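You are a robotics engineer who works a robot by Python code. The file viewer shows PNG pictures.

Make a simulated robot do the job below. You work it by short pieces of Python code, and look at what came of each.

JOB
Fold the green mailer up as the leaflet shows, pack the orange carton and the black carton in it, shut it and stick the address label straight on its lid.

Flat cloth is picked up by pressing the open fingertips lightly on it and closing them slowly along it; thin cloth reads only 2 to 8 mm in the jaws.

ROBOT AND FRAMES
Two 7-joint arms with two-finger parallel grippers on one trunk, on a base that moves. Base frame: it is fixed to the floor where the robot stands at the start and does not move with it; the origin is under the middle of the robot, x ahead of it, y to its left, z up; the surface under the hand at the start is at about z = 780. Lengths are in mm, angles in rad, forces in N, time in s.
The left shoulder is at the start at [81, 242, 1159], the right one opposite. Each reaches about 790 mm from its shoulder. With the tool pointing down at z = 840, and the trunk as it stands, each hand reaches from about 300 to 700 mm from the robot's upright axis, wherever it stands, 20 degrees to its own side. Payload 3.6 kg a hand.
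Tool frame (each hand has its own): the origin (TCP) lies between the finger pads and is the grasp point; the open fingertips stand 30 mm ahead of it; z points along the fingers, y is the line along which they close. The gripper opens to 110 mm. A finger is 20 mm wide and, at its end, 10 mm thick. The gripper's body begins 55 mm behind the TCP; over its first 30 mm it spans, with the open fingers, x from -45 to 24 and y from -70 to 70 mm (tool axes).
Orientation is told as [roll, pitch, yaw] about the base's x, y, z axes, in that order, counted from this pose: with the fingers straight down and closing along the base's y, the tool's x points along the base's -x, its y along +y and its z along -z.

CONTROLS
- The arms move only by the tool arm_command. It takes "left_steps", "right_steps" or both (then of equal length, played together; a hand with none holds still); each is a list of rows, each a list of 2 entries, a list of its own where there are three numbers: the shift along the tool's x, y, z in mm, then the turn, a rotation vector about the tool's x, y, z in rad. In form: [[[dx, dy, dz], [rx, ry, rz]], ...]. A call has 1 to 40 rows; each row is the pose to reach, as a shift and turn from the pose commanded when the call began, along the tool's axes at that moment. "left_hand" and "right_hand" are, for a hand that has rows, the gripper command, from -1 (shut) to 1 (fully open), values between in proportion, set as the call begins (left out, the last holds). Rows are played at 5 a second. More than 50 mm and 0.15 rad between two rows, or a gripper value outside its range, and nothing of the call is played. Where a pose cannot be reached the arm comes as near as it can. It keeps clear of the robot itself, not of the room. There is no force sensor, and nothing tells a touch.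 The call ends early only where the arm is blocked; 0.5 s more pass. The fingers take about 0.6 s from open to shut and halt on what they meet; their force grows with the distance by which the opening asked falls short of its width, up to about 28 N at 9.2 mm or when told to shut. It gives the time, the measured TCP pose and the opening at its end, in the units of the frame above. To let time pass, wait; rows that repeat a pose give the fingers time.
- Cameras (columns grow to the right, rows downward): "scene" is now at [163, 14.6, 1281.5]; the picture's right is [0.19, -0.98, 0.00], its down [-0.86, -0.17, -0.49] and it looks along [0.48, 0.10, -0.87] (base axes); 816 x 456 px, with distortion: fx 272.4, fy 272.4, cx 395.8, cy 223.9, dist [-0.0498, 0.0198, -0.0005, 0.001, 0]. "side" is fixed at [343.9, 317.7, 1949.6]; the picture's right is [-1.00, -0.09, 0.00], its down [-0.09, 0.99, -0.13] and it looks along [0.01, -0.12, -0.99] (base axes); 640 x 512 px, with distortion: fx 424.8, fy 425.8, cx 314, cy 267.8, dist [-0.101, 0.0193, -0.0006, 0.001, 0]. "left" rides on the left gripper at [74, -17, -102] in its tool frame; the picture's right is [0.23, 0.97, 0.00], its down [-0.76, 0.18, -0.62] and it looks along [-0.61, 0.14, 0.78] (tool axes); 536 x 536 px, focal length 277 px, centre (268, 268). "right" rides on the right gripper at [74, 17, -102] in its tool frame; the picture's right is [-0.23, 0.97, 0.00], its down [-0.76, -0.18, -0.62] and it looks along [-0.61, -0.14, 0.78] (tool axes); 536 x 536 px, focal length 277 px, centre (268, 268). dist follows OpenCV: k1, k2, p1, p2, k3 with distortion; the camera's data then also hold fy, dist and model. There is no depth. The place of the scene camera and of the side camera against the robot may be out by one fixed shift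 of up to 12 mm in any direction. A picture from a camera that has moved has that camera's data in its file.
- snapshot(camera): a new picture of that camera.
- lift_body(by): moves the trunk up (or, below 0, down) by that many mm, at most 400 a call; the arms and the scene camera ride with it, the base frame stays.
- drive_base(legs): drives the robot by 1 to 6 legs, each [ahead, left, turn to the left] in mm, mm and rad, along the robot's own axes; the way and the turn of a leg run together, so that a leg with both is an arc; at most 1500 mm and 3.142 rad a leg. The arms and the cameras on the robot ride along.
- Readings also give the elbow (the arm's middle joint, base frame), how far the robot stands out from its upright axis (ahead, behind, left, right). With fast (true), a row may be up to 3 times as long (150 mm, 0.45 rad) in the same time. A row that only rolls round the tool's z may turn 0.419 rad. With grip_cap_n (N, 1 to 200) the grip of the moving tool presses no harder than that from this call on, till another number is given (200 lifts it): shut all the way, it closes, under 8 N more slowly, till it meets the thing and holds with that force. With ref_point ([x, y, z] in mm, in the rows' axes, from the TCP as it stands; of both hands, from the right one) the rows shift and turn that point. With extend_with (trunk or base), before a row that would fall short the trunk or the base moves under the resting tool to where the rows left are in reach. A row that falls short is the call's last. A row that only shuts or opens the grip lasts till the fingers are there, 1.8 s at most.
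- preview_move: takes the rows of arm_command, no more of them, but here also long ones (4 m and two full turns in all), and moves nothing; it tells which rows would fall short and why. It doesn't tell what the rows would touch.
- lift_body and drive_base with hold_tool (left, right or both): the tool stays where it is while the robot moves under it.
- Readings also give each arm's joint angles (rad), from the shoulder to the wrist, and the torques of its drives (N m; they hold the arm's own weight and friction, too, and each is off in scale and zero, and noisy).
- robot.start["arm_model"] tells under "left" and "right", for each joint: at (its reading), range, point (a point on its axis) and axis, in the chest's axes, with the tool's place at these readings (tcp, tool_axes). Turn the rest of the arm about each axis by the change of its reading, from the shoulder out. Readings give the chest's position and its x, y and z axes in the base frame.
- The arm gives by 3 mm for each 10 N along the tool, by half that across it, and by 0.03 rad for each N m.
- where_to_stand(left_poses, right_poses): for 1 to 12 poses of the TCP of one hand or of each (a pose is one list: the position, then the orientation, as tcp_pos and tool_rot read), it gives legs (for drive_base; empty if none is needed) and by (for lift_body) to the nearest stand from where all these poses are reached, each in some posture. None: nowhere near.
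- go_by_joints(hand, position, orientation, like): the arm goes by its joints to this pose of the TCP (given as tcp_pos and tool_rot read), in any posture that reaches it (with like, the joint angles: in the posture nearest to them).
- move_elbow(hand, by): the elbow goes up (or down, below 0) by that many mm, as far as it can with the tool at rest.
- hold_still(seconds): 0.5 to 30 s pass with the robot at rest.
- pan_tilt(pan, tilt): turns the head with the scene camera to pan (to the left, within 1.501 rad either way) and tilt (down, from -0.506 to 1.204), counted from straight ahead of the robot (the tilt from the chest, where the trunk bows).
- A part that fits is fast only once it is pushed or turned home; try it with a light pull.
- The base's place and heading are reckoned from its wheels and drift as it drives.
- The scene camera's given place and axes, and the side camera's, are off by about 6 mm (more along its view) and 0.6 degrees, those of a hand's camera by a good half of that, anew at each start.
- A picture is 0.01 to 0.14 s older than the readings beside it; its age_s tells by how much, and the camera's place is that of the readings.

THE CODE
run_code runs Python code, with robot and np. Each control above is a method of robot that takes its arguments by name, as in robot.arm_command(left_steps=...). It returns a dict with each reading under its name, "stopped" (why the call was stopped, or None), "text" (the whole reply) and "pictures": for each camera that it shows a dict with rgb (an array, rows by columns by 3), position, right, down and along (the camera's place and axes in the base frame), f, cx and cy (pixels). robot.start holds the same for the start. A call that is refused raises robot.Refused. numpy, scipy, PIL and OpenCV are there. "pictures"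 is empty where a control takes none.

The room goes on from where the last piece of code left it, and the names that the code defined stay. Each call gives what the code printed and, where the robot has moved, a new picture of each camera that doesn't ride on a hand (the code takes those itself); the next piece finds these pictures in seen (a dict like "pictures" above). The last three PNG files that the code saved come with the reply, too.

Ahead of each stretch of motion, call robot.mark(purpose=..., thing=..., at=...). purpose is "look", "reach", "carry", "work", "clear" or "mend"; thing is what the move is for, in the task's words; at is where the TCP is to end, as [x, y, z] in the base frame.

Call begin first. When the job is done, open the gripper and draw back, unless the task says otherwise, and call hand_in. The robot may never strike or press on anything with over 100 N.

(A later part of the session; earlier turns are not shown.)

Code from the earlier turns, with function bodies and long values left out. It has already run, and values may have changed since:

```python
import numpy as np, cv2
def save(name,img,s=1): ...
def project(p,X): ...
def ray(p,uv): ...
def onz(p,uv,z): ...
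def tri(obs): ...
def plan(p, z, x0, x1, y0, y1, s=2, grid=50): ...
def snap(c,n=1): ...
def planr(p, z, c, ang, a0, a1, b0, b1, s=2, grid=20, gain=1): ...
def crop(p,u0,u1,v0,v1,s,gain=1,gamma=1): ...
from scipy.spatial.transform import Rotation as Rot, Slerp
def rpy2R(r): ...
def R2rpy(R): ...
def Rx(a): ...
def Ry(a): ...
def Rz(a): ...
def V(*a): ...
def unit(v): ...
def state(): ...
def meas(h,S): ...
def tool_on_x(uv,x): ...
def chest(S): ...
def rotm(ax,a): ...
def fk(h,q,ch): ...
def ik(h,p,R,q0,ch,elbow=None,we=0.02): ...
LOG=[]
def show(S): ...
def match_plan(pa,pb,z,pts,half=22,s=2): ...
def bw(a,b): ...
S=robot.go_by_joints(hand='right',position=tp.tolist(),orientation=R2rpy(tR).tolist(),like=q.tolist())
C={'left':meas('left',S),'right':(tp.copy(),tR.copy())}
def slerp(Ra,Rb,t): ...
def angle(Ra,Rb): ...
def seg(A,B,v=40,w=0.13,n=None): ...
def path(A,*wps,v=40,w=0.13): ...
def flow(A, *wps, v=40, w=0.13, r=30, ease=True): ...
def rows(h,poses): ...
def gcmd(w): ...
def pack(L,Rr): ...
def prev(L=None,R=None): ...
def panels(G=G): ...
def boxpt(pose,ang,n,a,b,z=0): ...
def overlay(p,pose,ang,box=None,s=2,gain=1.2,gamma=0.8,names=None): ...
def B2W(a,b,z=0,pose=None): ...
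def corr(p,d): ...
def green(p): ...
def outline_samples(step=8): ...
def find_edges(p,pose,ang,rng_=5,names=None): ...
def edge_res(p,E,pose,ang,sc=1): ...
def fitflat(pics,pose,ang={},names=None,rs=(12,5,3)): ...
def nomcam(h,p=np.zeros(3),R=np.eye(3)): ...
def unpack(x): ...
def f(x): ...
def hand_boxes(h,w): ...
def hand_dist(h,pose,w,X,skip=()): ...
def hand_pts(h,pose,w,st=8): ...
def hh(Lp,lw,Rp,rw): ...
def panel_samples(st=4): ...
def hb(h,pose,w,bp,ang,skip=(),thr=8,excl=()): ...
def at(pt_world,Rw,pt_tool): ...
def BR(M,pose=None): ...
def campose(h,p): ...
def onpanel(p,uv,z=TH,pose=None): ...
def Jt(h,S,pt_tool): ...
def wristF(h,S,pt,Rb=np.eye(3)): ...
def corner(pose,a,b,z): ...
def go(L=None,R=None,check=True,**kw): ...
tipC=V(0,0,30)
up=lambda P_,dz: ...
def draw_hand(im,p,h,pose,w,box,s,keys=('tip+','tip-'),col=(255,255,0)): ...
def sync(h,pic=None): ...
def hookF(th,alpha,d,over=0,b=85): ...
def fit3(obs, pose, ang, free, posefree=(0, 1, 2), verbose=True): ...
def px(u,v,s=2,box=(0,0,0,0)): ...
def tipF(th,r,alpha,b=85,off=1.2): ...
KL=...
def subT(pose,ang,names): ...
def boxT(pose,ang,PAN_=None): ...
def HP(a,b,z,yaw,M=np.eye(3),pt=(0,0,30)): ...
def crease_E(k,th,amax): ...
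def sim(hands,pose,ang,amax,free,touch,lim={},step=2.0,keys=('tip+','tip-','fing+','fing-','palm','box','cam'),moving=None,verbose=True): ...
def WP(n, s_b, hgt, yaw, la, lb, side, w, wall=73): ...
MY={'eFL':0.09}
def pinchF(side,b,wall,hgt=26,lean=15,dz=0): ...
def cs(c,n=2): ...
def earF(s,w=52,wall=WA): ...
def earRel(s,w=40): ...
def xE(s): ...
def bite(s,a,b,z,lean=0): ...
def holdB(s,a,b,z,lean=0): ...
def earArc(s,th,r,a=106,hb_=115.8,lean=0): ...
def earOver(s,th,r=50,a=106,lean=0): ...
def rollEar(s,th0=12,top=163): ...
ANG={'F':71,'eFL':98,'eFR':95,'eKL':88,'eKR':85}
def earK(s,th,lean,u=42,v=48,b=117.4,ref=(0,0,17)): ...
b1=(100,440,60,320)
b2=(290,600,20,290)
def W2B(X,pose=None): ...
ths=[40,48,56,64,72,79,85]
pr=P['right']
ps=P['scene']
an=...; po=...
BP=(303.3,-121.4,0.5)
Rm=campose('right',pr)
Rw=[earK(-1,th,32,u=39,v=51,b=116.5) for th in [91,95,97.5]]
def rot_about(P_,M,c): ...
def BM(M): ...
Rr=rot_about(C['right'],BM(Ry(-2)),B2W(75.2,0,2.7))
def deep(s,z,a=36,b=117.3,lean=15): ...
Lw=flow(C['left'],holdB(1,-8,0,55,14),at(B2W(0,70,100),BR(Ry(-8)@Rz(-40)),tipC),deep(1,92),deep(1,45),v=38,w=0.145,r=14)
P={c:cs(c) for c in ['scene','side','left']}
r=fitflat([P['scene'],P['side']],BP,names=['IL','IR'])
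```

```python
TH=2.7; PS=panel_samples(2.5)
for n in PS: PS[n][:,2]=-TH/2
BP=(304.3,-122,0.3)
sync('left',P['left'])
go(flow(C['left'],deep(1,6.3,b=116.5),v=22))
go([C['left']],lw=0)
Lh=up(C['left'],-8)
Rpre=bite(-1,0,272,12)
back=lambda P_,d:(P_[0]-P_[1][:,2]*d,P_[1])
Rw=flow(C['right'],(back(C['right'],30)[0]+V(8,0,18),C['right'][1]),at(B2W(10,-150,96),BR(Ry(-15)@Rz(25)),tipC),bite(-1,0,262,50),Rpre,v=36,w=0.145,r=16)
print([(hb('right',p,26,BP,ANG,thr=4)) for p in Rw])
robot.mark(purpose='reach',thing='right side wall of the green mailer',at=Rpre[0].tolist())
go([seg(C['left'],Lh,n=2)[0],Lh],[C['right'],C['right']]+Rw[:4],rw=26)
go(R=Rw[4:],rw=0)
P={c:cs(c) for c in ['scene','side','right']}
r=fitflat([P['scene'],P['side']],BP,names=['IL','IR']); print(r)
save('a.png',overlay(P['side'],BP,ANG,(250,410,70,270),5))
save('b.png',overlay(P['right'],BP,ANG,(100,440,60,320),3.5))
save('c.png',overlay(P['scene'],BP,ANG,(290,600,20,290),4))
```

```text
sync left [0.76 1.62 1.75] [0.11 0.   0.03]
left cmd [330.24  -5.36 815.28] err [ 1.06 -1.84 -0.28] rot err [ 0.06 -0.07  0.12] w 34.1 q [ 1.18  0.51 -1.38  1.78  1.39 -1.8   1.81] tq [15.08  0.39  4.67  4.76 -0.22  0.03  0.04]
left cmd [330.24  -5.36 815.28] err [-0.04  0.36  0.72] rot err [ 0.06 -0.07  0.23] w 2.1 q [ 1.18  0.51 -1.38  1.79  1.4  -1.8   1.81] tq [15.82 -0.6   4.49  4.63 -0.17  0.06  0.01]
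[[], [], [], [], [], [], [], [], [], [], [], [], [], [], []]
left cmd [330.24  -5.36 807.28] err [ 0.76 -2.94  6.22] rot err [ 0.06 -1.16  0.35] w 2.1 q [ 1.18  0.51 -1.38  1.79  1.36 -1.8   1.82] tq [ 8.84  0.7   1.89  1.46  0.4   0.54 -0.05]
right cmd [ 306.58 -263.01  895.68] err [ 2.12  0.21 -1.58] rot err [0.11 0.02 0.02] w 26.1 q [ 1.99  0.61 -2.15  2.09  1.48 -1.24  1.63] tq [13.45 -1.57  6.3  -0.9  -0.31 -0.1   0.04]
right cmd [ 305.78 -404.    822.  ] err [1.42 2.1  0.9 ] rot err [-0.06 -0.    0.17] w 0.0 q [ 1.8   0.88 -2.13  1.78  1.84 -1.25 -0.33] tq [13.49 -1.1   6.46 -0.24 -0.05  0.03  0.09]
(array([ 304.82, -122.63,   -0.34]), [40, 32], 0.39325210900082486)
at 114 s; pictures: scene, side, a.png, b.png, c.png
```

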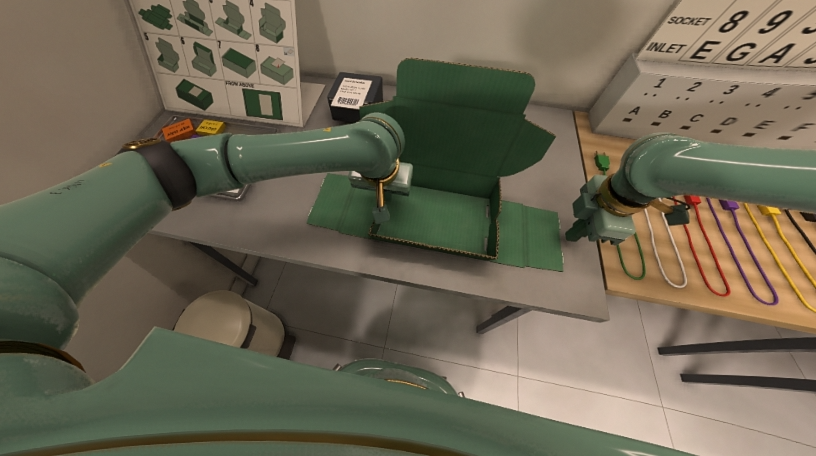

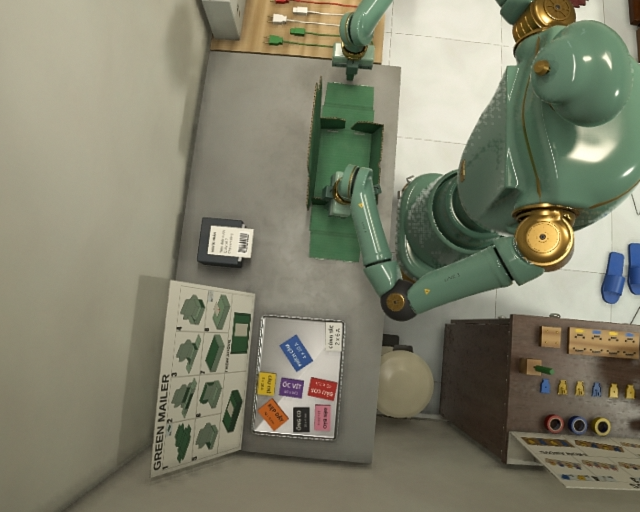

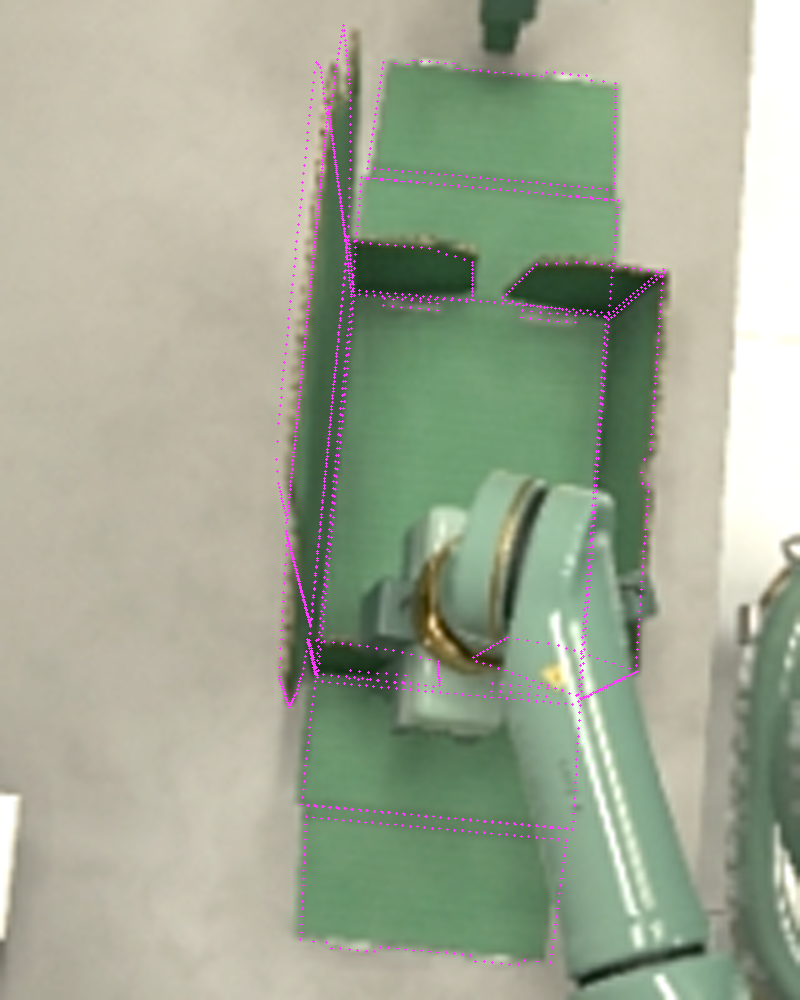

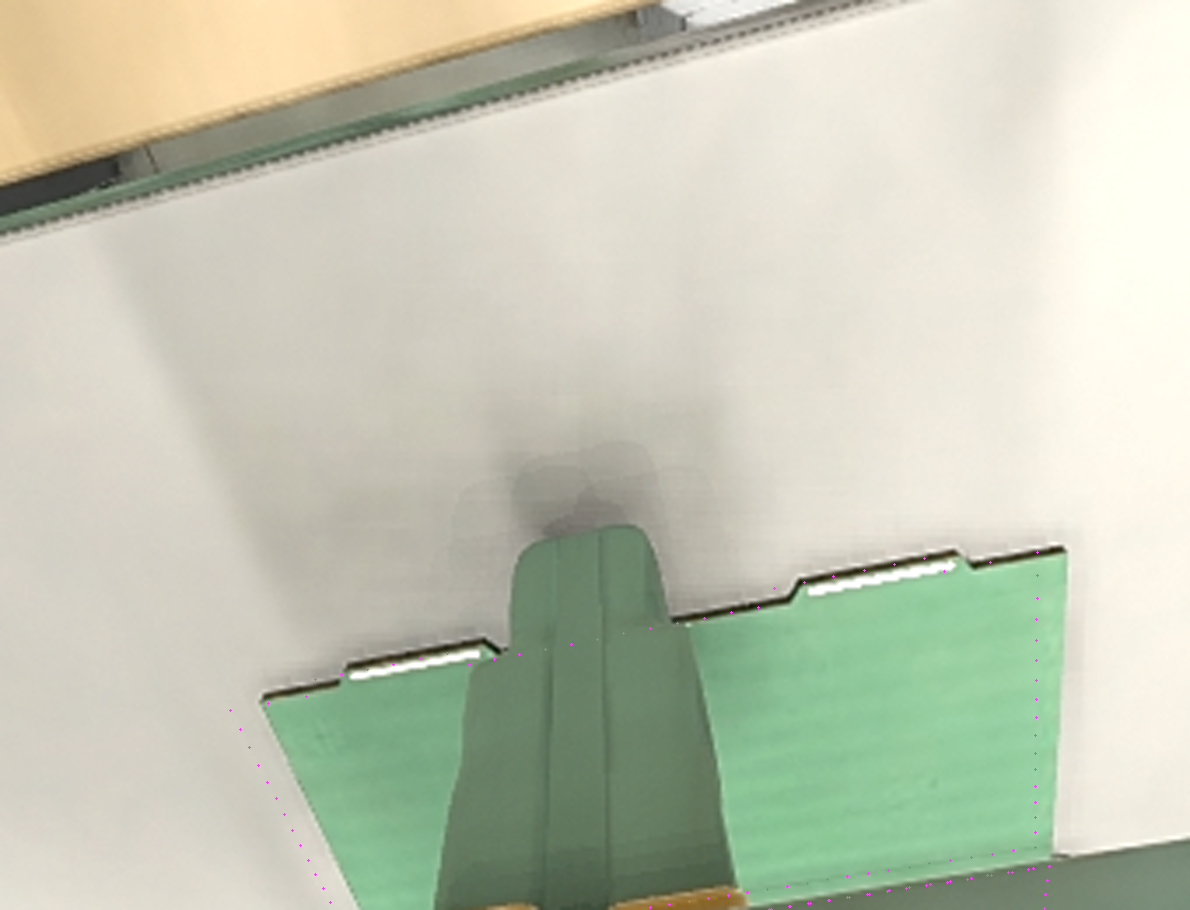

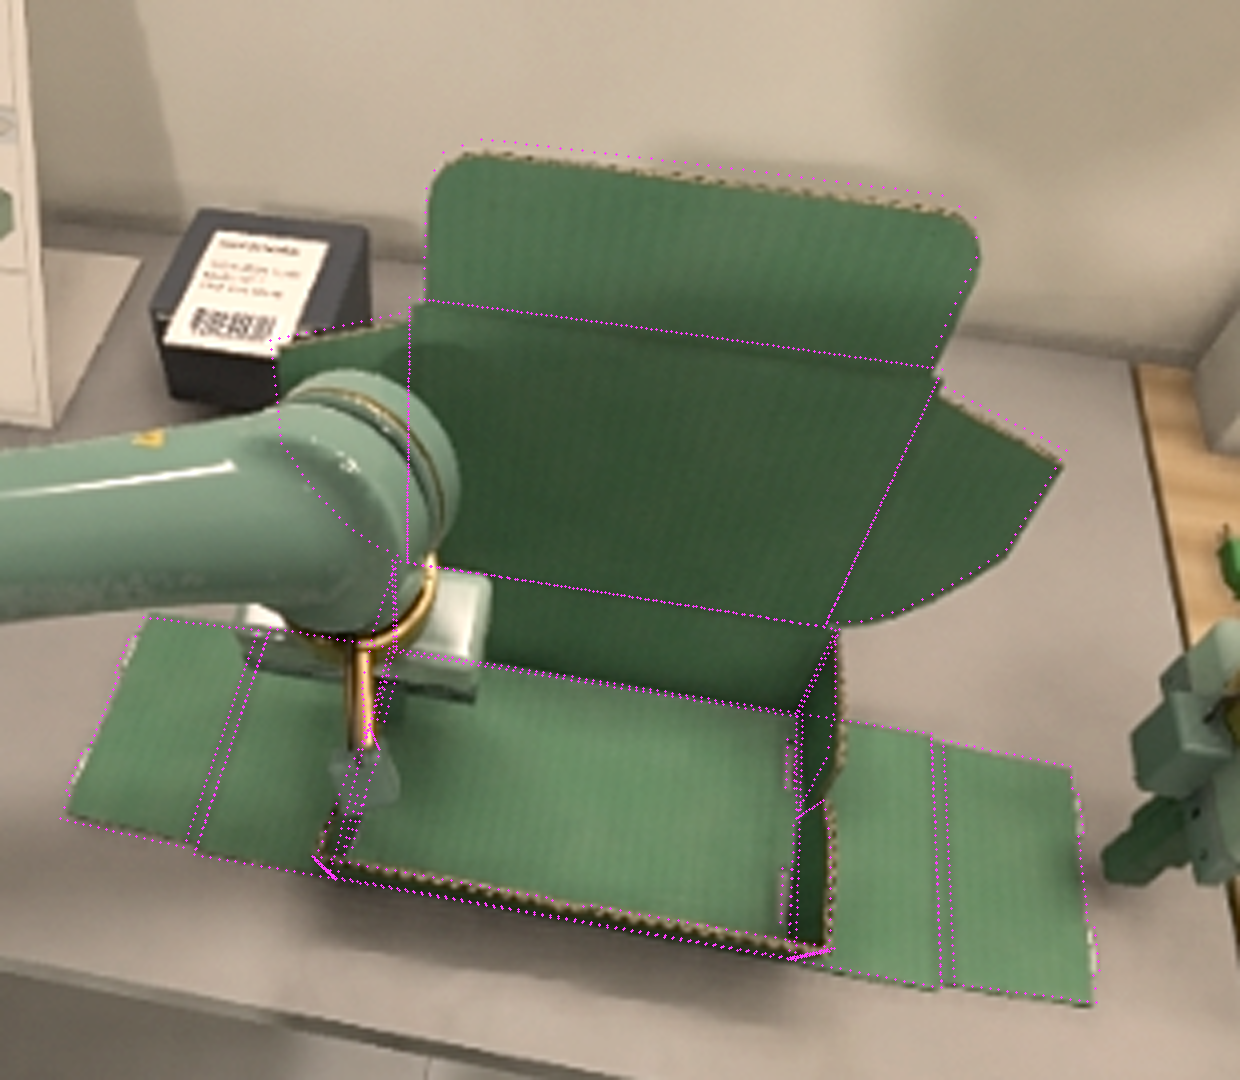

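```python
import inspect
BP=(304.3,-122.3,-0.4)
ps={c:cs(c) for c in ['scene','side','left','right']}
save('a.png',overlay(ps['scene'],BP,ANG,(250,700,60,456),2))
save('b.png',np.hstack([overlay(ps['right'],BP,ANG,None,1.5),overlay(ps['left'],BP,ANG,None,1.5)]))
save('c.png',overlay(ps['side'],BP,ANG,(220,440,20,260),4))
print({k:S[k] for k in S if k not in('text','pictures')})
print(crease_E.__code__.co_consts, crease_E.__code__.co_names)
```

```text
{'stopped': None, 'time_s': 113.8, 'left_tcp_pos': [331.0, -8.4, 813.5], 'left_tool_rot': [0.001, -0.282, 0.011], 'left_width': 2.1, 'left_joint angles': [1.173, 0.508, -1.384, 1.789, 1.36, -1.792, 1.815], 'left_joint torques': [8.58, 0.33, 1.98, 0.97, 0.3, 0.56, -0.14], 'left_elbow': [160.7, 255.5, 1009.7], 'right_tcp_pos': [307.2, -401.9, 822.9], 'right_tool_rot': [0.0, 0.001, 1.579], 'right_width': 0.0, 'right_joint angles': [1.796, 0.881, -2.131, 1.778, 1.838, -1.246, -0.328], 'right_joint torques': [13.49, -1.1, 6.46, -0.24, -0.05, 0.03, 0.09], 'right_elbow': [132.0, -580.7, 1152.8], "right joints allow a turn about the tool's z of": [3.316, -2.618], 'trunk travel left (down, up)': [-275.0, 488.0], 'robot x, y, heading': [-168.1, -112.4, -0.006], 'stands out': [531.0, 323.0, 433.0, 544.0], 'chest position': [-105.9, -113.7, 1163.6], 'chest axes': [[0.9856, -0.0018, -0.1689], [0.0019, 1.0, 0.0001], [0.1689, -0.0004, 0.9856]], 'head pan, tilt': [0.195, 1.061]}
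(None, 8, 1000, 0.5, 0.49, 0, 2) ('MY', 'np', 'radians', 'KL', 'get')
at 114 s; pictures: a.png, b.png, c.png
```

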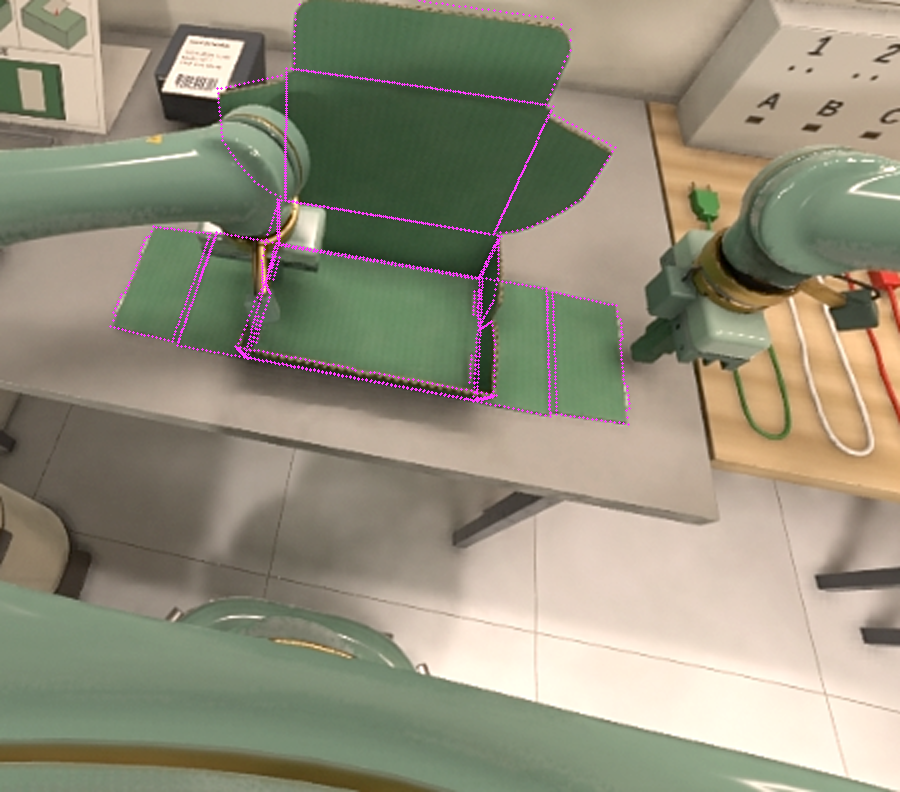

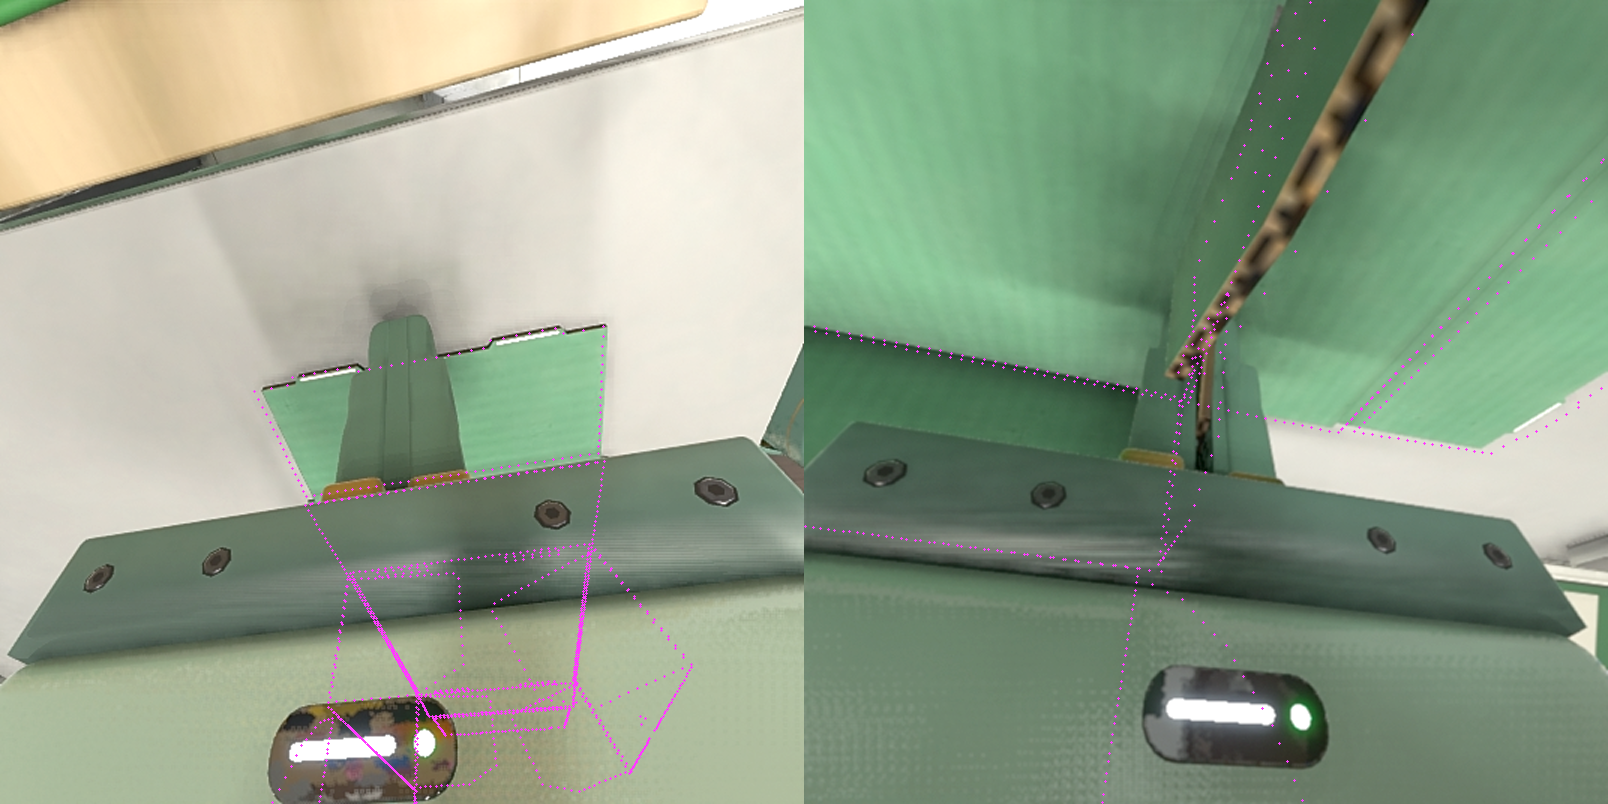

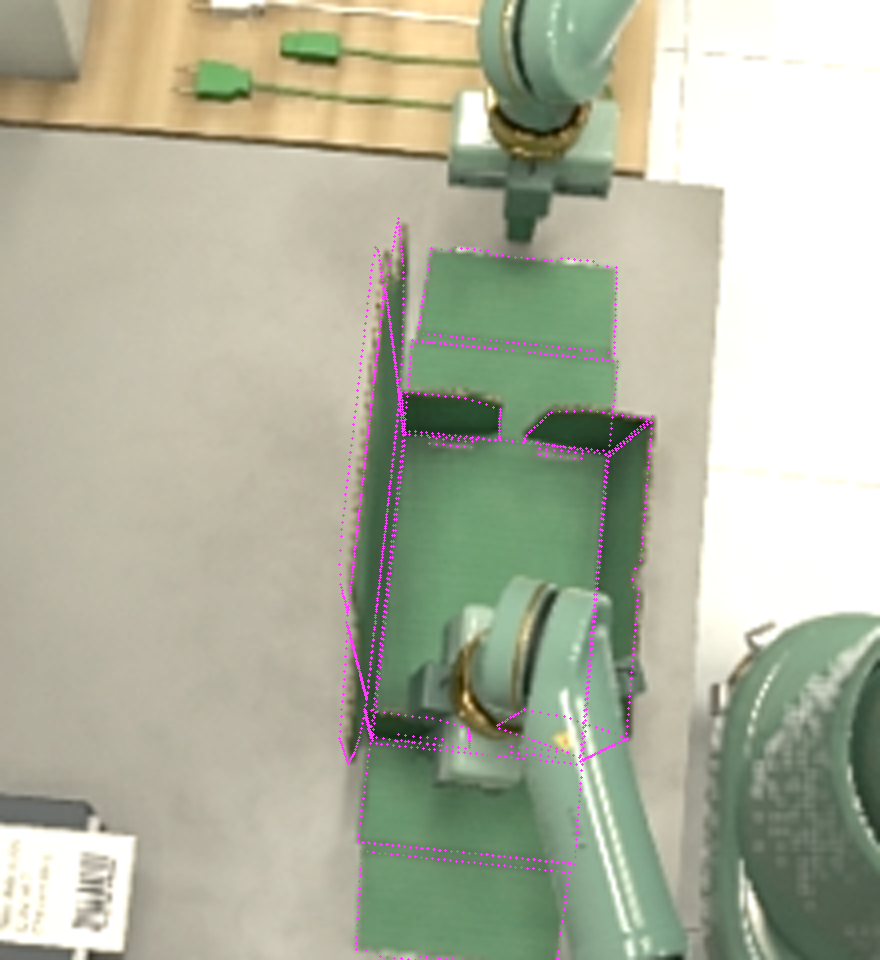

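```python
print(MY,KL)
ANG.update(K=87.5,lid=0,eKR=87,eKL=88)
def sideP(s,b,z,w=0,lean=0,yaw=0,a=0,pt='lead'):
    tp={'lead':V(0,-s*(w/2+9.5),30),'pad':V(0,-s*w/2,30),'mid':tipC,'opad':V(0,s*w/2,30)}[pt]
    return at(B2W(a,s*b,z),BR(Rx(-s*lean)@Rz(-s*yaw)),tp)
def sideArc(s,th,r=143.5,dz=-2.4,a=0):
    t=np.radians(th); return bite(s,a,118.3+r*np.cos(t),1.4+dz+r*np.sin(t))
def rollplan(s,W=54,L=22):
    A=[(sideArc(s,th),0) for th in (12,20,28,36,44,51)]
    B=[]
    n=11
    for k in range(1,n+1):
        t=k/n
        b=np.interp(t,[0,.3,.6,1],[218.6,180,150,118]); z=np.interp(t,[0,.3,.6,1],[110.5,119,122,122])
        B.append((sideP(s,b,z,0,lean=0,yaw=90*(1-t),pt='mid'),0))
    Cc=[(sideP(s,96,116,W*.6,L*.35),W*.6),(sideP(s,80,104,W,L*.7),W),(sideP(s,70,91,W,L),W),(sideP(s,64,76,W,L),W),(sideP(s,61,61,W,L*.8),W),(sideP(s,61,47,W,L*.5),W),(sideP(s,64,35,W,L*.2),W),(sideP(s,72,26,W,0),W)]
    return A,B,Cc
for L in (0,22):
    A_,B_,C_=rollplan(-1,54,L)
    H=B_[2:]+C_
    an=dict(ANG,OR=66,SR=0,IR=0)
    out,am=sim({'right':H},BP,an,{'OR':66},['OR','SR','IR'],['OR','SR','IR'],lim={'OR':(0,91),'SR':(0,100),'IR':(0,100)})
    print()
```

```text
{'eFL': 0.09} {'F': 0.1508, 'K': 0.1508, 'lid': 0.1404, 'T': 0.1326, 'eFL': 0.0429, 'eFR': 0.0429, 'eKL': 0.0429, 'eKR': 0.0429, 'OL': 0.09815, 'OR': 0.09815, 'SL': 0.0949, 'SR': 0.0949, 'IL': 0.0949, 'IR': 0.0949, 'WL': 0.091, 'WR': 0.091}
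1 {'OR': 29, 'SR': 6, 'IR': 6} []
2 {'OR': 29, 'SR': 6, 'IR': 6} []
3 {'OR': 29, 'SR': 6, 'IR': 6} []
4 {'OR': 29, 'SR': 6, 'IR': 6} []
5 {'OR': 29, 'SR': 6, 'IR': 6} []
6 {'OR': 29, 'SR': 6, 'IR': 6} []
7 {'OR': 29, 'SR': 6, 'IR': 6} []
8 {'OR': 29, 'SR': 6, 'IR': 6} []
9 {'OR': 29, 'SR': 6, 'IR': 6} []
10 {'OR': 29, 'SR': 6, 'IR': 6} []
11 {'OR': 29, 'SR': 6, 'IR': 6} []
12 {'OR': 29, 'SR': 6, 'IR': 6} []
13 {'OR': 29, 'SR': 6, 'IR': 6} []
14 {'OR': 29, 'SR': 6, 'IR': 6} []
15 {'OR': 29, 'SR': 6, 'IR': 6} []
16 {'OR': 29, 'SR': 6, 'IR': 6} []

1 {'OR': 29, 'SR': 6, 'IR': 6} []
2 {'OR': 29, 'SR': 6, 'IR': 6} []
3 {'OR': 29, 'SR': 6, 'IR': 6} []
4 {'OR': 29, 'SR': 6, 'IR': 6} []
5 {'OR': 29, 'SR': 6, 'IR': 6} []
6 {'OR': 29, 'SR': 6, 'IR': 6} []
7 {'OR': 29, 'SR': 6, 'IR': 6} []
8 {'OR': 29, 'SR': 6, 'IR': 6} []
9 {'OR': 29, 'SR': 6, 'IR': 6} []
10 {'OR': 29, 'SR': 6, 'IR': 6} []
11 {'OR': 29, 'SR': 6, 'IR': 6} []
12 {'OR': 29, 'SR': 6, 'IR': 6} []
13 {'OR': 29, 'SR': 6, 'IR': 6} []
14 {'OR': 29, 'SR': 6, 'IR': 6} []
15 {'OR': 29, 'SR': 6, 'IR': 6} []
16 {'OR': 29, 'SR': 6, 'IR': 6} []
at 114 s; pictures: none, as the robot has not moved
```

```python
for L in (0,22):
    A_,B_,C_=rollplan(-1,54,L)
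    H=A_[-1:]+B_+C_
    an=dict(ANG,OR=53,SR=0,IR=0)
    out,am=sim({'right':H},BP,an,{'OR':53},['OR','SR','IR'],['OR','SR','IR'],lim={'OR':(0,91),'SR':(0,100),'IR':(0,100)})
    print()
print([round(crease_E('IR',t,{}),2) for t in (0,5,10,20,40,60,80,100)])
```

```text
1 {'OR': 22, 'SR': 0, 'IR': 0} []
2 {'OR': 22, 'SR': 0, 'IR': 0} []
3 {'OR': 22, 'SR': 0, 'IR': 0} []
4 {'OR': 22, 'SR': 0, 'IR': 0} []
5 {'OR': 22, 'SR': 0, 'IR': 0} []
6 {'OR': 22, 'SR': 0, 'IR': 0} []
7 {'OR': 22, 'SR': 0, 'IR': 0} []
8 {'OR': 22, 'SR': 0, 'IR': 0} []
9 {'OR': 22, 'SR': 0, 'IR': 0} []
10 {'OR': 22, 'SR': 0, 'IR': 0} []
11 {'OR': 22, 'SR': 0, 'IR': 0} []
12 {'OR': 22, 'SR': 0, 'IR': 0} []
13 {'OR': 22, 'SR': 0, 'IR': 0} []
14 {'OR': 22, 'SR': 0, 'IR': 0} []
15 {'OR': 22, 'SR': 0, 'IR': 0} []
16 {'OR': 22, 'SR': 0, 'IR': 0} []
17 {'OR': 22, 'SR': 0, 'IR': 0} []
18 {'OR': 22, 'SR': 0, 'IR': 0} []
19 {'OR': 22, 'SR': 0, 'IR': 0} []

1 {'OR': 22, 'SR': 0, 'IR': 0} []
2 {'OR': 22, 'SR': 0, 'IR': 0} []
3 {'OR': 22, 'SR': 0, 'IR': 0} []
4 {'OR': 22, 'SR': 0, 'IR': 0} []
5 {'OR': 22, 'SR': 0, 'IR': 0} []
6 {'OR': 22, 'SR': 0, 'IR': 0} []
7 {'OR': 22, 'SR': 0, 'IR': 0} []
8 {'OR': 22, 'SR': 0, 'IR': 0} []
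9 {'OR': 22, 'SR': 0, 'IR': 0} []
10 {'OR': 22, 'SR': 0, 'IR': 0} []
11 {'OR': 22, 'SR': 0, 'IR': 0} []
12 {'OR': 22, 'SR': 0, 'IR': 0} []
13 {'OR': 22, 'SR': 0, 'IR': 0} []
14 {'OR': 22, 'SR': 0, 'IR': 0} []
15 {'OR': 22, 'SR': 0, 'IR': 0} []
16 {'OR': 22, 'SR': 0, 'IR': 0} []
17 {'OR': 22, 'SR': 0, 'IR': 0} []
18 {'OR': 22, 'SR': 0, 'IR': 0} []
19 {'OR': 22, 'SR': 0, 'IR': 0} []

[np.float64(0.0), np.float64(0.36), np.float64(1.45), np.float64(5.78), np.float64(23.13), np.float64(52.03), np.float64(92.51), np.float64(144.54)]
at 114 s; pictures: none, as the robot has not moved
```

```python
for L in (0,22):
    A_,B_,C_=rollplan(-1,54,L)
    H=B_[-2:]+C_
    an=dict(ANG,OR=90,SR=0,IR=0)
    out,am=sim({'right':H},BP,an,{'OR':90},['OR','SR','IR'],['OR','SR','IR'],lim={'OR':(0,91),'SR':(0,100),'IR':(0,100)})
    print()
```

```text
1 {'OR': 73, 'SR': 26, 'IR': 24} [('IR', 'r:tip+', 0.4, [-8.0, -251.0])]
2 {'OR': 41, 'SR': 12, 'IR': 12} []
3 {'OR': 41, 'SR': 12, 'IR': 12} []
4 {'OR': 41, 'SR': 12, 'IR': 12} []
5 {'OR': 41, 'SR': 12, 'IR': 12} []
6 {'OR': 41, 'SR': 12, 'IR': 12} []
7 {'OR': 41, 'SR': 12, 'IR': 12} []
8 {'OR': 41, 'SR': 12, 'IR': 12} []
9 {'OR': 40, 'SR': 12, 'IR': 12} []

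1 {'OR': 73, 'SR': 26, 'IR': 24} [('IR', 'r:tip+', 0.4, [-8.0, -251.0])]
2 {'OR': 76, 'SR': 30, 'IR': 28} [('IR', 'r:tip+', 0.7, [2.0, -251.0])]
3 {'OR': 80, 'SR': 38, 'IR': 34} [('IR', 'r:tip+', 0.8, [2.0, -251.0])]
4 {'OR': 46, 'SR': 68, 'IR': 58} [('IR', 'r:tip-', 1.9, [-6.0, -226.0])]
5 {'OR': 43, 'SR': 80, 'IR': 69} [('IR', 'r:tip-', 1.9, [4.0, -234.0])]
6 {'OR': 40, 'SR': 86, 'IR': 75} [('IR', 'r:tip-', 1.9, [-3.0, -239.0])]
7 {'OR': 34, 'SR': 88, 'IR': 78} [('IR', 'r:tip-', 1.7, [-8.0, -241.0])]
8 {'OR': 23, 'SR': 85, 'IR': 80} [('IR', 'r:tip-', 1.7, [-3.0, -244.0])]
9 {'OR': 16, 'SR': 86, 'IR': 81} [('IR', 'r:tip-', 1.7, [-8.0, -239.0])]
at 114 s; pictures: none, as the robot has not moved
```

```python
def sP(s,b,z,w=0,lam=0,tau=0,a=0,pt='mid'):
    tp={'lead':V(0,-s*(w/2+9.5),30),'pad':V(0,-s*w/2,30),'mid':tipC,'opad':V(0,s*w/2,30)}[pt]
    return at(B2W(a,s*b,z),BR(Rx(-s*lam)@Ry(-tau)),tp)
def rollplan(s,W=44,LAM=45,TAU=28,a0=6,a1=28):
    A=[sideArc(s,th,a=a0) for th in (12,20,28,36,44,51)]
    R1=BR(Rx(-s*LAM)@Ry(-TAU)); R_0=A[-1][1]; n=int(np.ceil(angle(R_0,R1)/0.145)); B=[]
    for k in range(1,n+1):
        t=k/n; r=np.interp(t,[0,.23,.46,.7,1],[148,135,121,110,102]); th=np.radians(np.interp(t,[0,.23,.46,.7,1],[47.4,55,62,68,74]))
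        B.append(at(B2W(a0+(a1-a0)*t,s*(118.3+r*np.cos(th)),1.4+r*np.sin(th)),slerp(R_0,R1,t),tipC))
    Cc=[sP(s,148,74,W,LAM,TAU,a1,'opad'),sP(s,134,66,W,LAM,TAU,a1,'opad'),sP(s,123,62,W,LAM-4,TAU,a1,'opad')]
    for lam,z in[(33,60),(25,57),(17,53),(9,47),(2,40)]: Cc.append(sP(s,121,z,W,lam,TAU,a1+ (62-z)*0.3,'opad'))
    Cc.append(sP(s,124,32,W,0,TAU,a1+9,'opad')); Cc.append(sP(s,129,27,W,0,TAU,a1+10,'opad'))
    return A,B,Cc
A_,B_,C_=rollplan(-1)
print(len(B_))
H=[(p,0) for p in B_[5:]]+[(p,44) for p in C_]+[(sP(-1,112,24,28,0,28,38),28),(sP(-1,115,22,12,0,28,38),12)]
an=dict(ANG,OR=70,SR=0,IR=0)
out,am=sim({'right':H},BP,an,{'OR':70},['OR','SR','IR'],['OR','SR','IR'],lim={'OR':(0,91),'SR':(0,100),'IR':(0,120)})
Lp=meas('left',S)
for (p,w),o in zip(H[1:],out): print(hb('right',p,w,BP,o,excl=('OR','SR','IR'),thr=10),hh(Lp,3,p,w))
for p in A_+B_[:6]: print(hb('right',p,0,BP,ANG,excl=('OR','SR','IR'),thr=12),end=' ')
pf=sP(-1,115,12,9,0,28,38); print(hb('right',pf,9.2,BP,dict(ANG,F=90,OR=90,SR=90,IR=90,eFR=90,eKR=90),thr=12),hb('right',pf,9.2,BP,dict(ANG,OR=90,SR=90,IR=90),thr=12))
```

```text
14
1 {'OR': 54, 'SR': 21, 'IR': 18} [('IR', 'r:tip+', 0.6, [17.0, -246.0])]
2 {'OR': 53, 'SR': 24, 'IR': 21} [('IR', 'r:tip+', 0.7, [20.0, -244.0])]
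3 {'OR': 53, 'SR': 26, 'IR': 23} [('IR', 'r:tip+', 0.4, [22.0, -244.0])]
4 {'OR': 53, 'SR': 28, 'IR': 25} [('IR', 'r:tip+', 0.4, [24.0, -244.0])]
5 {'OR': 54, 'SR': 29, 'IR': 26} [('IR', 'r:tip+', 0.4, [12.0, -236.0])]
6 {'OR': 56, 'SR': 30, 'IR': 27} [('IR', 'r:tip+', 0.8, [14.0, -236.0])]
7 {'OR': 57, 'SR': 32, 'IR': 28} [('IR', 'r:tip+', 0.8, [17.0, -234.0])]
8 {'OR': 58, 'SR': 33, 'IR': 29} [('IR', 'r:tip+', 0.9, [20.0, -234.0])]
9 {'OR': 69, 'SR': 37, 'IR': 33} [('SR', 'r:tip-', 0.8, [20.0, -191.0]), ('IR', 'r:tip+', 0.7, [20.0, -236.0])]
10 {'OR': 79, 'SR': 38, 'IR': 35} [('OR', 'r:tip-', 2.2, [19.0, -180.0]), ('IR', 'r:tip+', 1.1, [20.0, -231.0])]
11 {'OR': 90, 'SR': 39, 'IR': 35} [('OR', 'r:tip-', 0.1, [19.0, -175.0]), ('IR', 'r:tip+', 1.0, [20.0, -226.0])]
12 {'OR': 91, 'SR': 47, 'IR': 39} [('OR', 'r:tip-', 1.1, [19.0, -172.0]), ('IR', 'r:tip+', 1.2, [20.0, -229.0])]
13 {'OR': 90, 'SR': 52, 'IR': 46} [('OR', 'r:tip-', 2.5, [21.0, -170.0]), ('IR', 'r:tip+', 3.8, [22.0, -231.0])]
14 {'OR': 91, 'SR': 61, 'IR': 53} [('IR', 'r:tip+', 1.5, [22.0, -234.0])]
15 {'OR': 89, 'SR': 68, 'IR': 60} [('OR', 'r:tip-', 1.6, [24.0, -160.0]), ('IR', 'r:tip+', 1.4, [24.0, -241.0])]
16 {'OR': 88, 'SR': 70, 'IR': 68} [('OR', 'r:tip-', 1.2, [26.0, -155.0]), ('OR', 'r:fing-', 0.8, [11.0, -180.0]), ('SR', 'r:fing-', 0.7, [26.0, -190.0]), ('IR', 'r:tip+', 1.4, [27.0, -249.0])]
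17 {'OR': 87, 'SR': 75, 'IR': 71} [('OR', 'r:fing-', 0.5, [23.0, -190.0]), ('SR', 'r:fing-', 0.5, [22.0, -190.0]), ('IR', 'r:tip+', 1.4, [30.0, -256.0])]
18 {'OR': 83, 'SR': 78, 'IR': 76} [('OR', 'r:fing-', 1.2, [9.0, -190.0]), ('SR', 'r:fing-', 1.2, [22.0, -190.0]), ('IR', 'r:tip+', 1.3, [30.0, -259.0])]
19 {'OR': 85, 'SR': 84, 'IR': 82} [('OR', 'r:fing-', 0.6, [19.0, -190.0]), ('SR', 'r:fing-', 0.6, [10.0, -190.0]), ('IR', 'r:tip+', 1.3, [30.0, -254.0])]
20 {'OR': 89, 'SR': 89, 'IR': 89} [('OR', 'r:fing-', 0.9, [1.0, -190.0]), ('SR', 'r:fing-', 0.9, [6.0, -190.0]), ('IR', 'r:tip+', 1.4, [30.0, -251.0])]
[] (214.1, 'tip+')
[] (210.1, 'tip+')
[] (206.5, 'tip+')
[] (203.4, 'tip+')
[] (201.6, 'tip+')
[] (198.2, 'tip+')
[] (194.1, 'tip+')
[] (190.2, 'tip+')
[] (160.8, 'tip+')
[] (146.8, 'tip+')
[('eKR', 'tip-', 0.5)] (133.4, 'tip+')
[('eKR', 'tip-', -0.9)] (127.5, 'tip+')
[('eKR', 'tip-', -0.2)] (125.1, 'tip+')
[('eKR', 'tip-', -0.0)] (114.2, 'palm')
[('eKR', 'tip-', 0.5)] (103.2, 'palm')
[('eKR', 'tip-', 1.2)] (94.6, 'palm')
[('eKR', 'fing-', 3.5)] (95.0, 'palm')
[('eKR', 'fing-', 8.4)] (100.0, 'palm')
[('eKR', 'fing-', 5.4)] (105.0, 'palm')
[('eKR', 'fing-', 0.3)] (108.0, 'palm')
[] [] [] [] [] [] [] [] [] [] [] [] [('base', 'tip+', 4.7), ('eFR', 'fing-', 7.6), ('eKR', 'fing-', 2.5), ('OR', 'fing-', 0.0), ('SR', 'fing-', 0.0), ('IR', 'tip+', 0.1)] [('base', 'tip+', 4.7), ('F', 'cam', 7.6), ('eFR', 'palm', 2.2), ('eKR', 'fing-', -1.1), ('OR', 'fing-', 0.0), ('SR', 'fing-', 0.0), ('IR', 'tip+', 0.1)]
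at 114 s; pictures: none, as the robot has not moved
```

```python
sync('right',ps['right'])
s=-1
rows=[bite(s,6,270.5,2),bite(s,6,269,-1.2),bite(s,6,264.5,-1.2),bite(s,6,261.5,-1.0),sideArc(s,3,143.2,a=6),sideArc(s,8,143.2,a=6),sideArc(s,15,143.3,a=6)]
robot.mark(purpose='work',thing='green mailer: right side wall',at=rows[-1][0].round().tolist())
f0=wristF('right',S,tipC)
go(R=rows)
print(meas('right',S)[0]-C['right'][0],meas('left',S)[0]-C['left'][0],f0,wristF('right',S,tipC))
ps={c:cs(c) for c in ['scene','side','right']}
an=dict(ANG,OR=15)
save('a.png',overlay(ps['scene'],BP,an,(400,650,120,300),4))
save('b.png',overlay(ps['right'],BP,an,None,1.5))
```

```text
sync right [0.45 1.67 0.89] [-0.06  0.05  0.19]
Traceback (most recent call last):
  File "code75", line 7, in <module>
    go(R=rows)
    ~~^^^^^^^^
  File "code29", line 7, in go
    k,_=pack(L,R); r=robot.preview_move(**k)
        ~~~~^^^^^
  File "code11", line 53, in pack
    X=list(X)+[X[-1]]*(n-len(X)); kw[h+'_steps']=rows(h,X); out[h]=X
                                                 ~~~~^^^^^
TypeError: 'list' object is not callable
at 114 s; pictures: none, as the robot has not moved
```

```python
def rows(h,poses):
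    p,R=C[h]
    return [[(R.T@(pp-p)).tolist(),Rot.from_matrix(R.T@RR).as_rotvec().tolist()] for pp,RR in poses]
s=-1
Q=[bite(s,6,270.5,2),bite(s,6,269,-1.2),bite(s,6,264.5,-1.2),bite(s,6,261.5,-1.0),sideArc(s,3,143.2,a=6),sideArc(s,8,143.2,a=6),sideArc(s,15,143.3,a=6)]
robot.mark(purpose='work',thing='green mailer: right side wall',at=Q[-1][0].round().tolist())
f0=wristF('right',S,tipC)
go(R=Q)
print(meas('right',S)[0]-C['right'][0],meas('left',S)[0]-C['left'][0],f0,wristF('right',S,tipC))
ps={c:cs(c) for c in ['scene','side','right']}
an=dict(ANG,OR=15)
save('a.png',overlay(ps['scene'],BP,an,(400,650,120,300),4))
save('b.png',overlay(ps['right'],BP,an,None,1.5))
```

```text
right cmd [ 308.44 -389.05  846.09] err [ 0.16 -2.85 -0.89] rot err [-0.12 -0.23 -0.1 ] w 0.0 q [ 1.86  0.87 -2.14  1.81  1.89 -1.28 -0.27] tq [13.22 -2.19  6.6  -1.01  0.11 -0.17 -0.03]
[ 0.16 -2.85 -0.89] [ 0.86 -3.04  6.22] [0.37 0.04] [-1.15 -0.6 ]
at 116 s; pictures: scene, side, a.png, b.png
```

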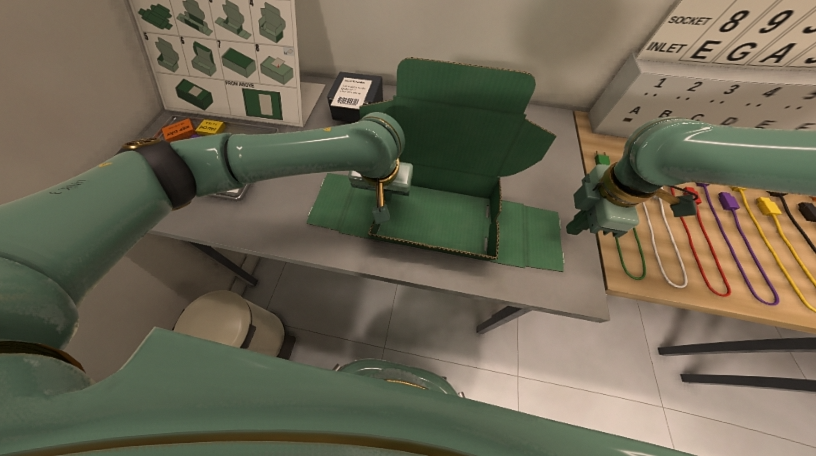

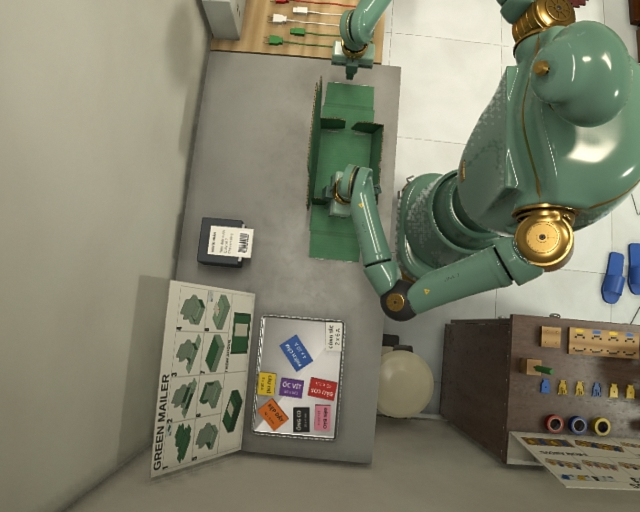

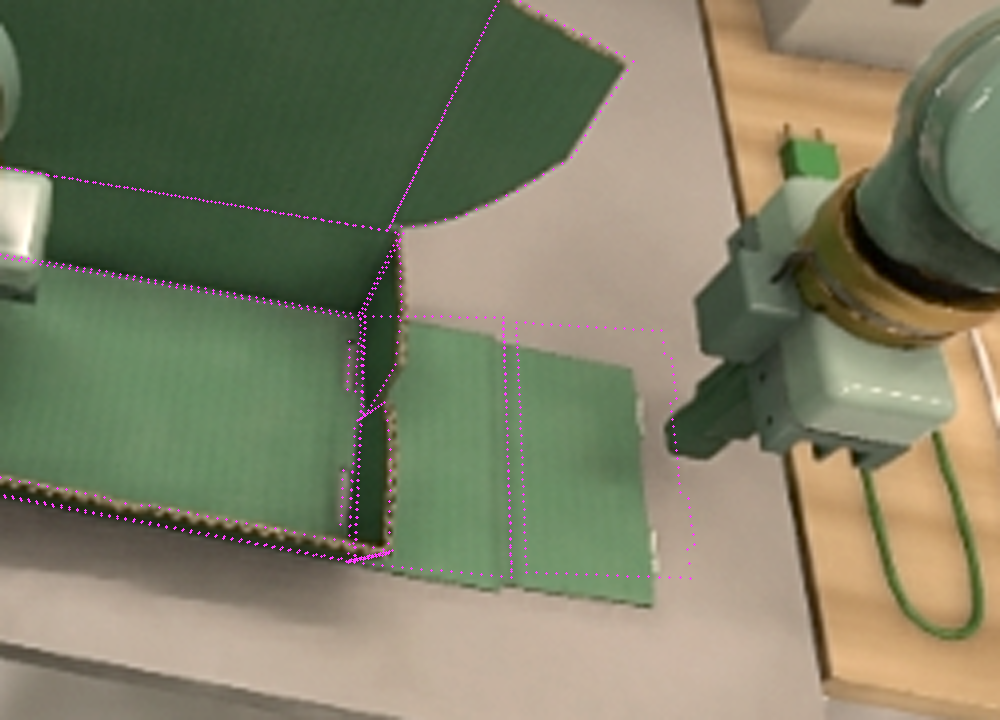

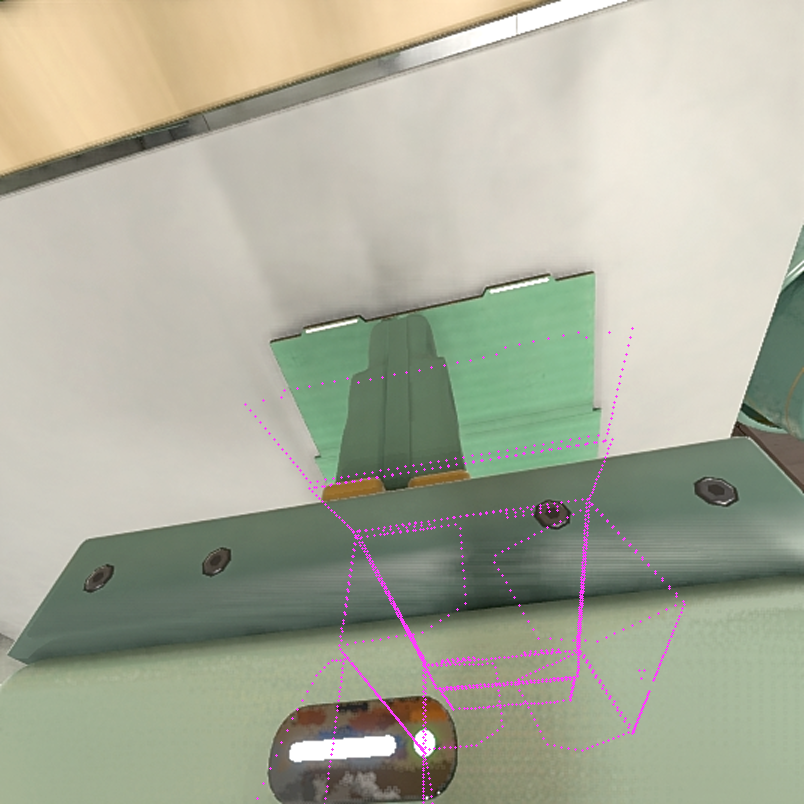

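```python
p=ps['right']
im=overlay(p,BP,dict(ANG,OR=0),(160,420,150,330),5,names=['IR','OR','SR'])
im=draw_hand(im,p,'right',campose('right',p),0,(160,420,150,330),5)
save('a.png',im)
save('b.png',planr(p,782.7,BP[:2],np.radians(BP[2]),-90,90,-290,-170,6,grid=10,gain=1.1))
print(W2B(meas('right',S)[0]),W2B(campose('right',p)[0]))
for t,c,s_ in LOG[-8:]:
    print(t,[ (h,(meas(h,s_)[0]-c[h][0]).round(1).tolist()) for h in c])
```

```text
[   6.18 -269.56   65.2 ] [   5.36 -269.04   65.69]
102.7 [('left', [-0.9, -2.0, 11.8]), ('right', [-0.5, 1.1, 3.6])]
104.3 [('left', [1.9, -0.2, 0.9]), ('right', [-0.3, 1.3, 3.9])]
107.3 [('left', [0.6, 1.4, 2.1]), ('right', [-0.3, 1.3, 3.8])]
108.3 [('left', [1.1, -1.8, -0.3]), ('right', [-0.3, 1.3, 3.8])]
108.9 [('left', [-0.0, 0.4, 0.7]), ('right', [-0.3, 1.3, 3.8])]
111.2 [('left', [0.8, -2.9, 6.2]), ('right', [2.1, 0.2, -1.6])]
113.8 [('left', [0.8, -3.0, 6.2]), ('right', [1.4, 2.1, 0.9])]
115.6 [('left', [0.9, -3.0, 6.2]), ('right', [0.2, -2.8, -0.9])]
at 116 s; pictures: a.png, b.png
```

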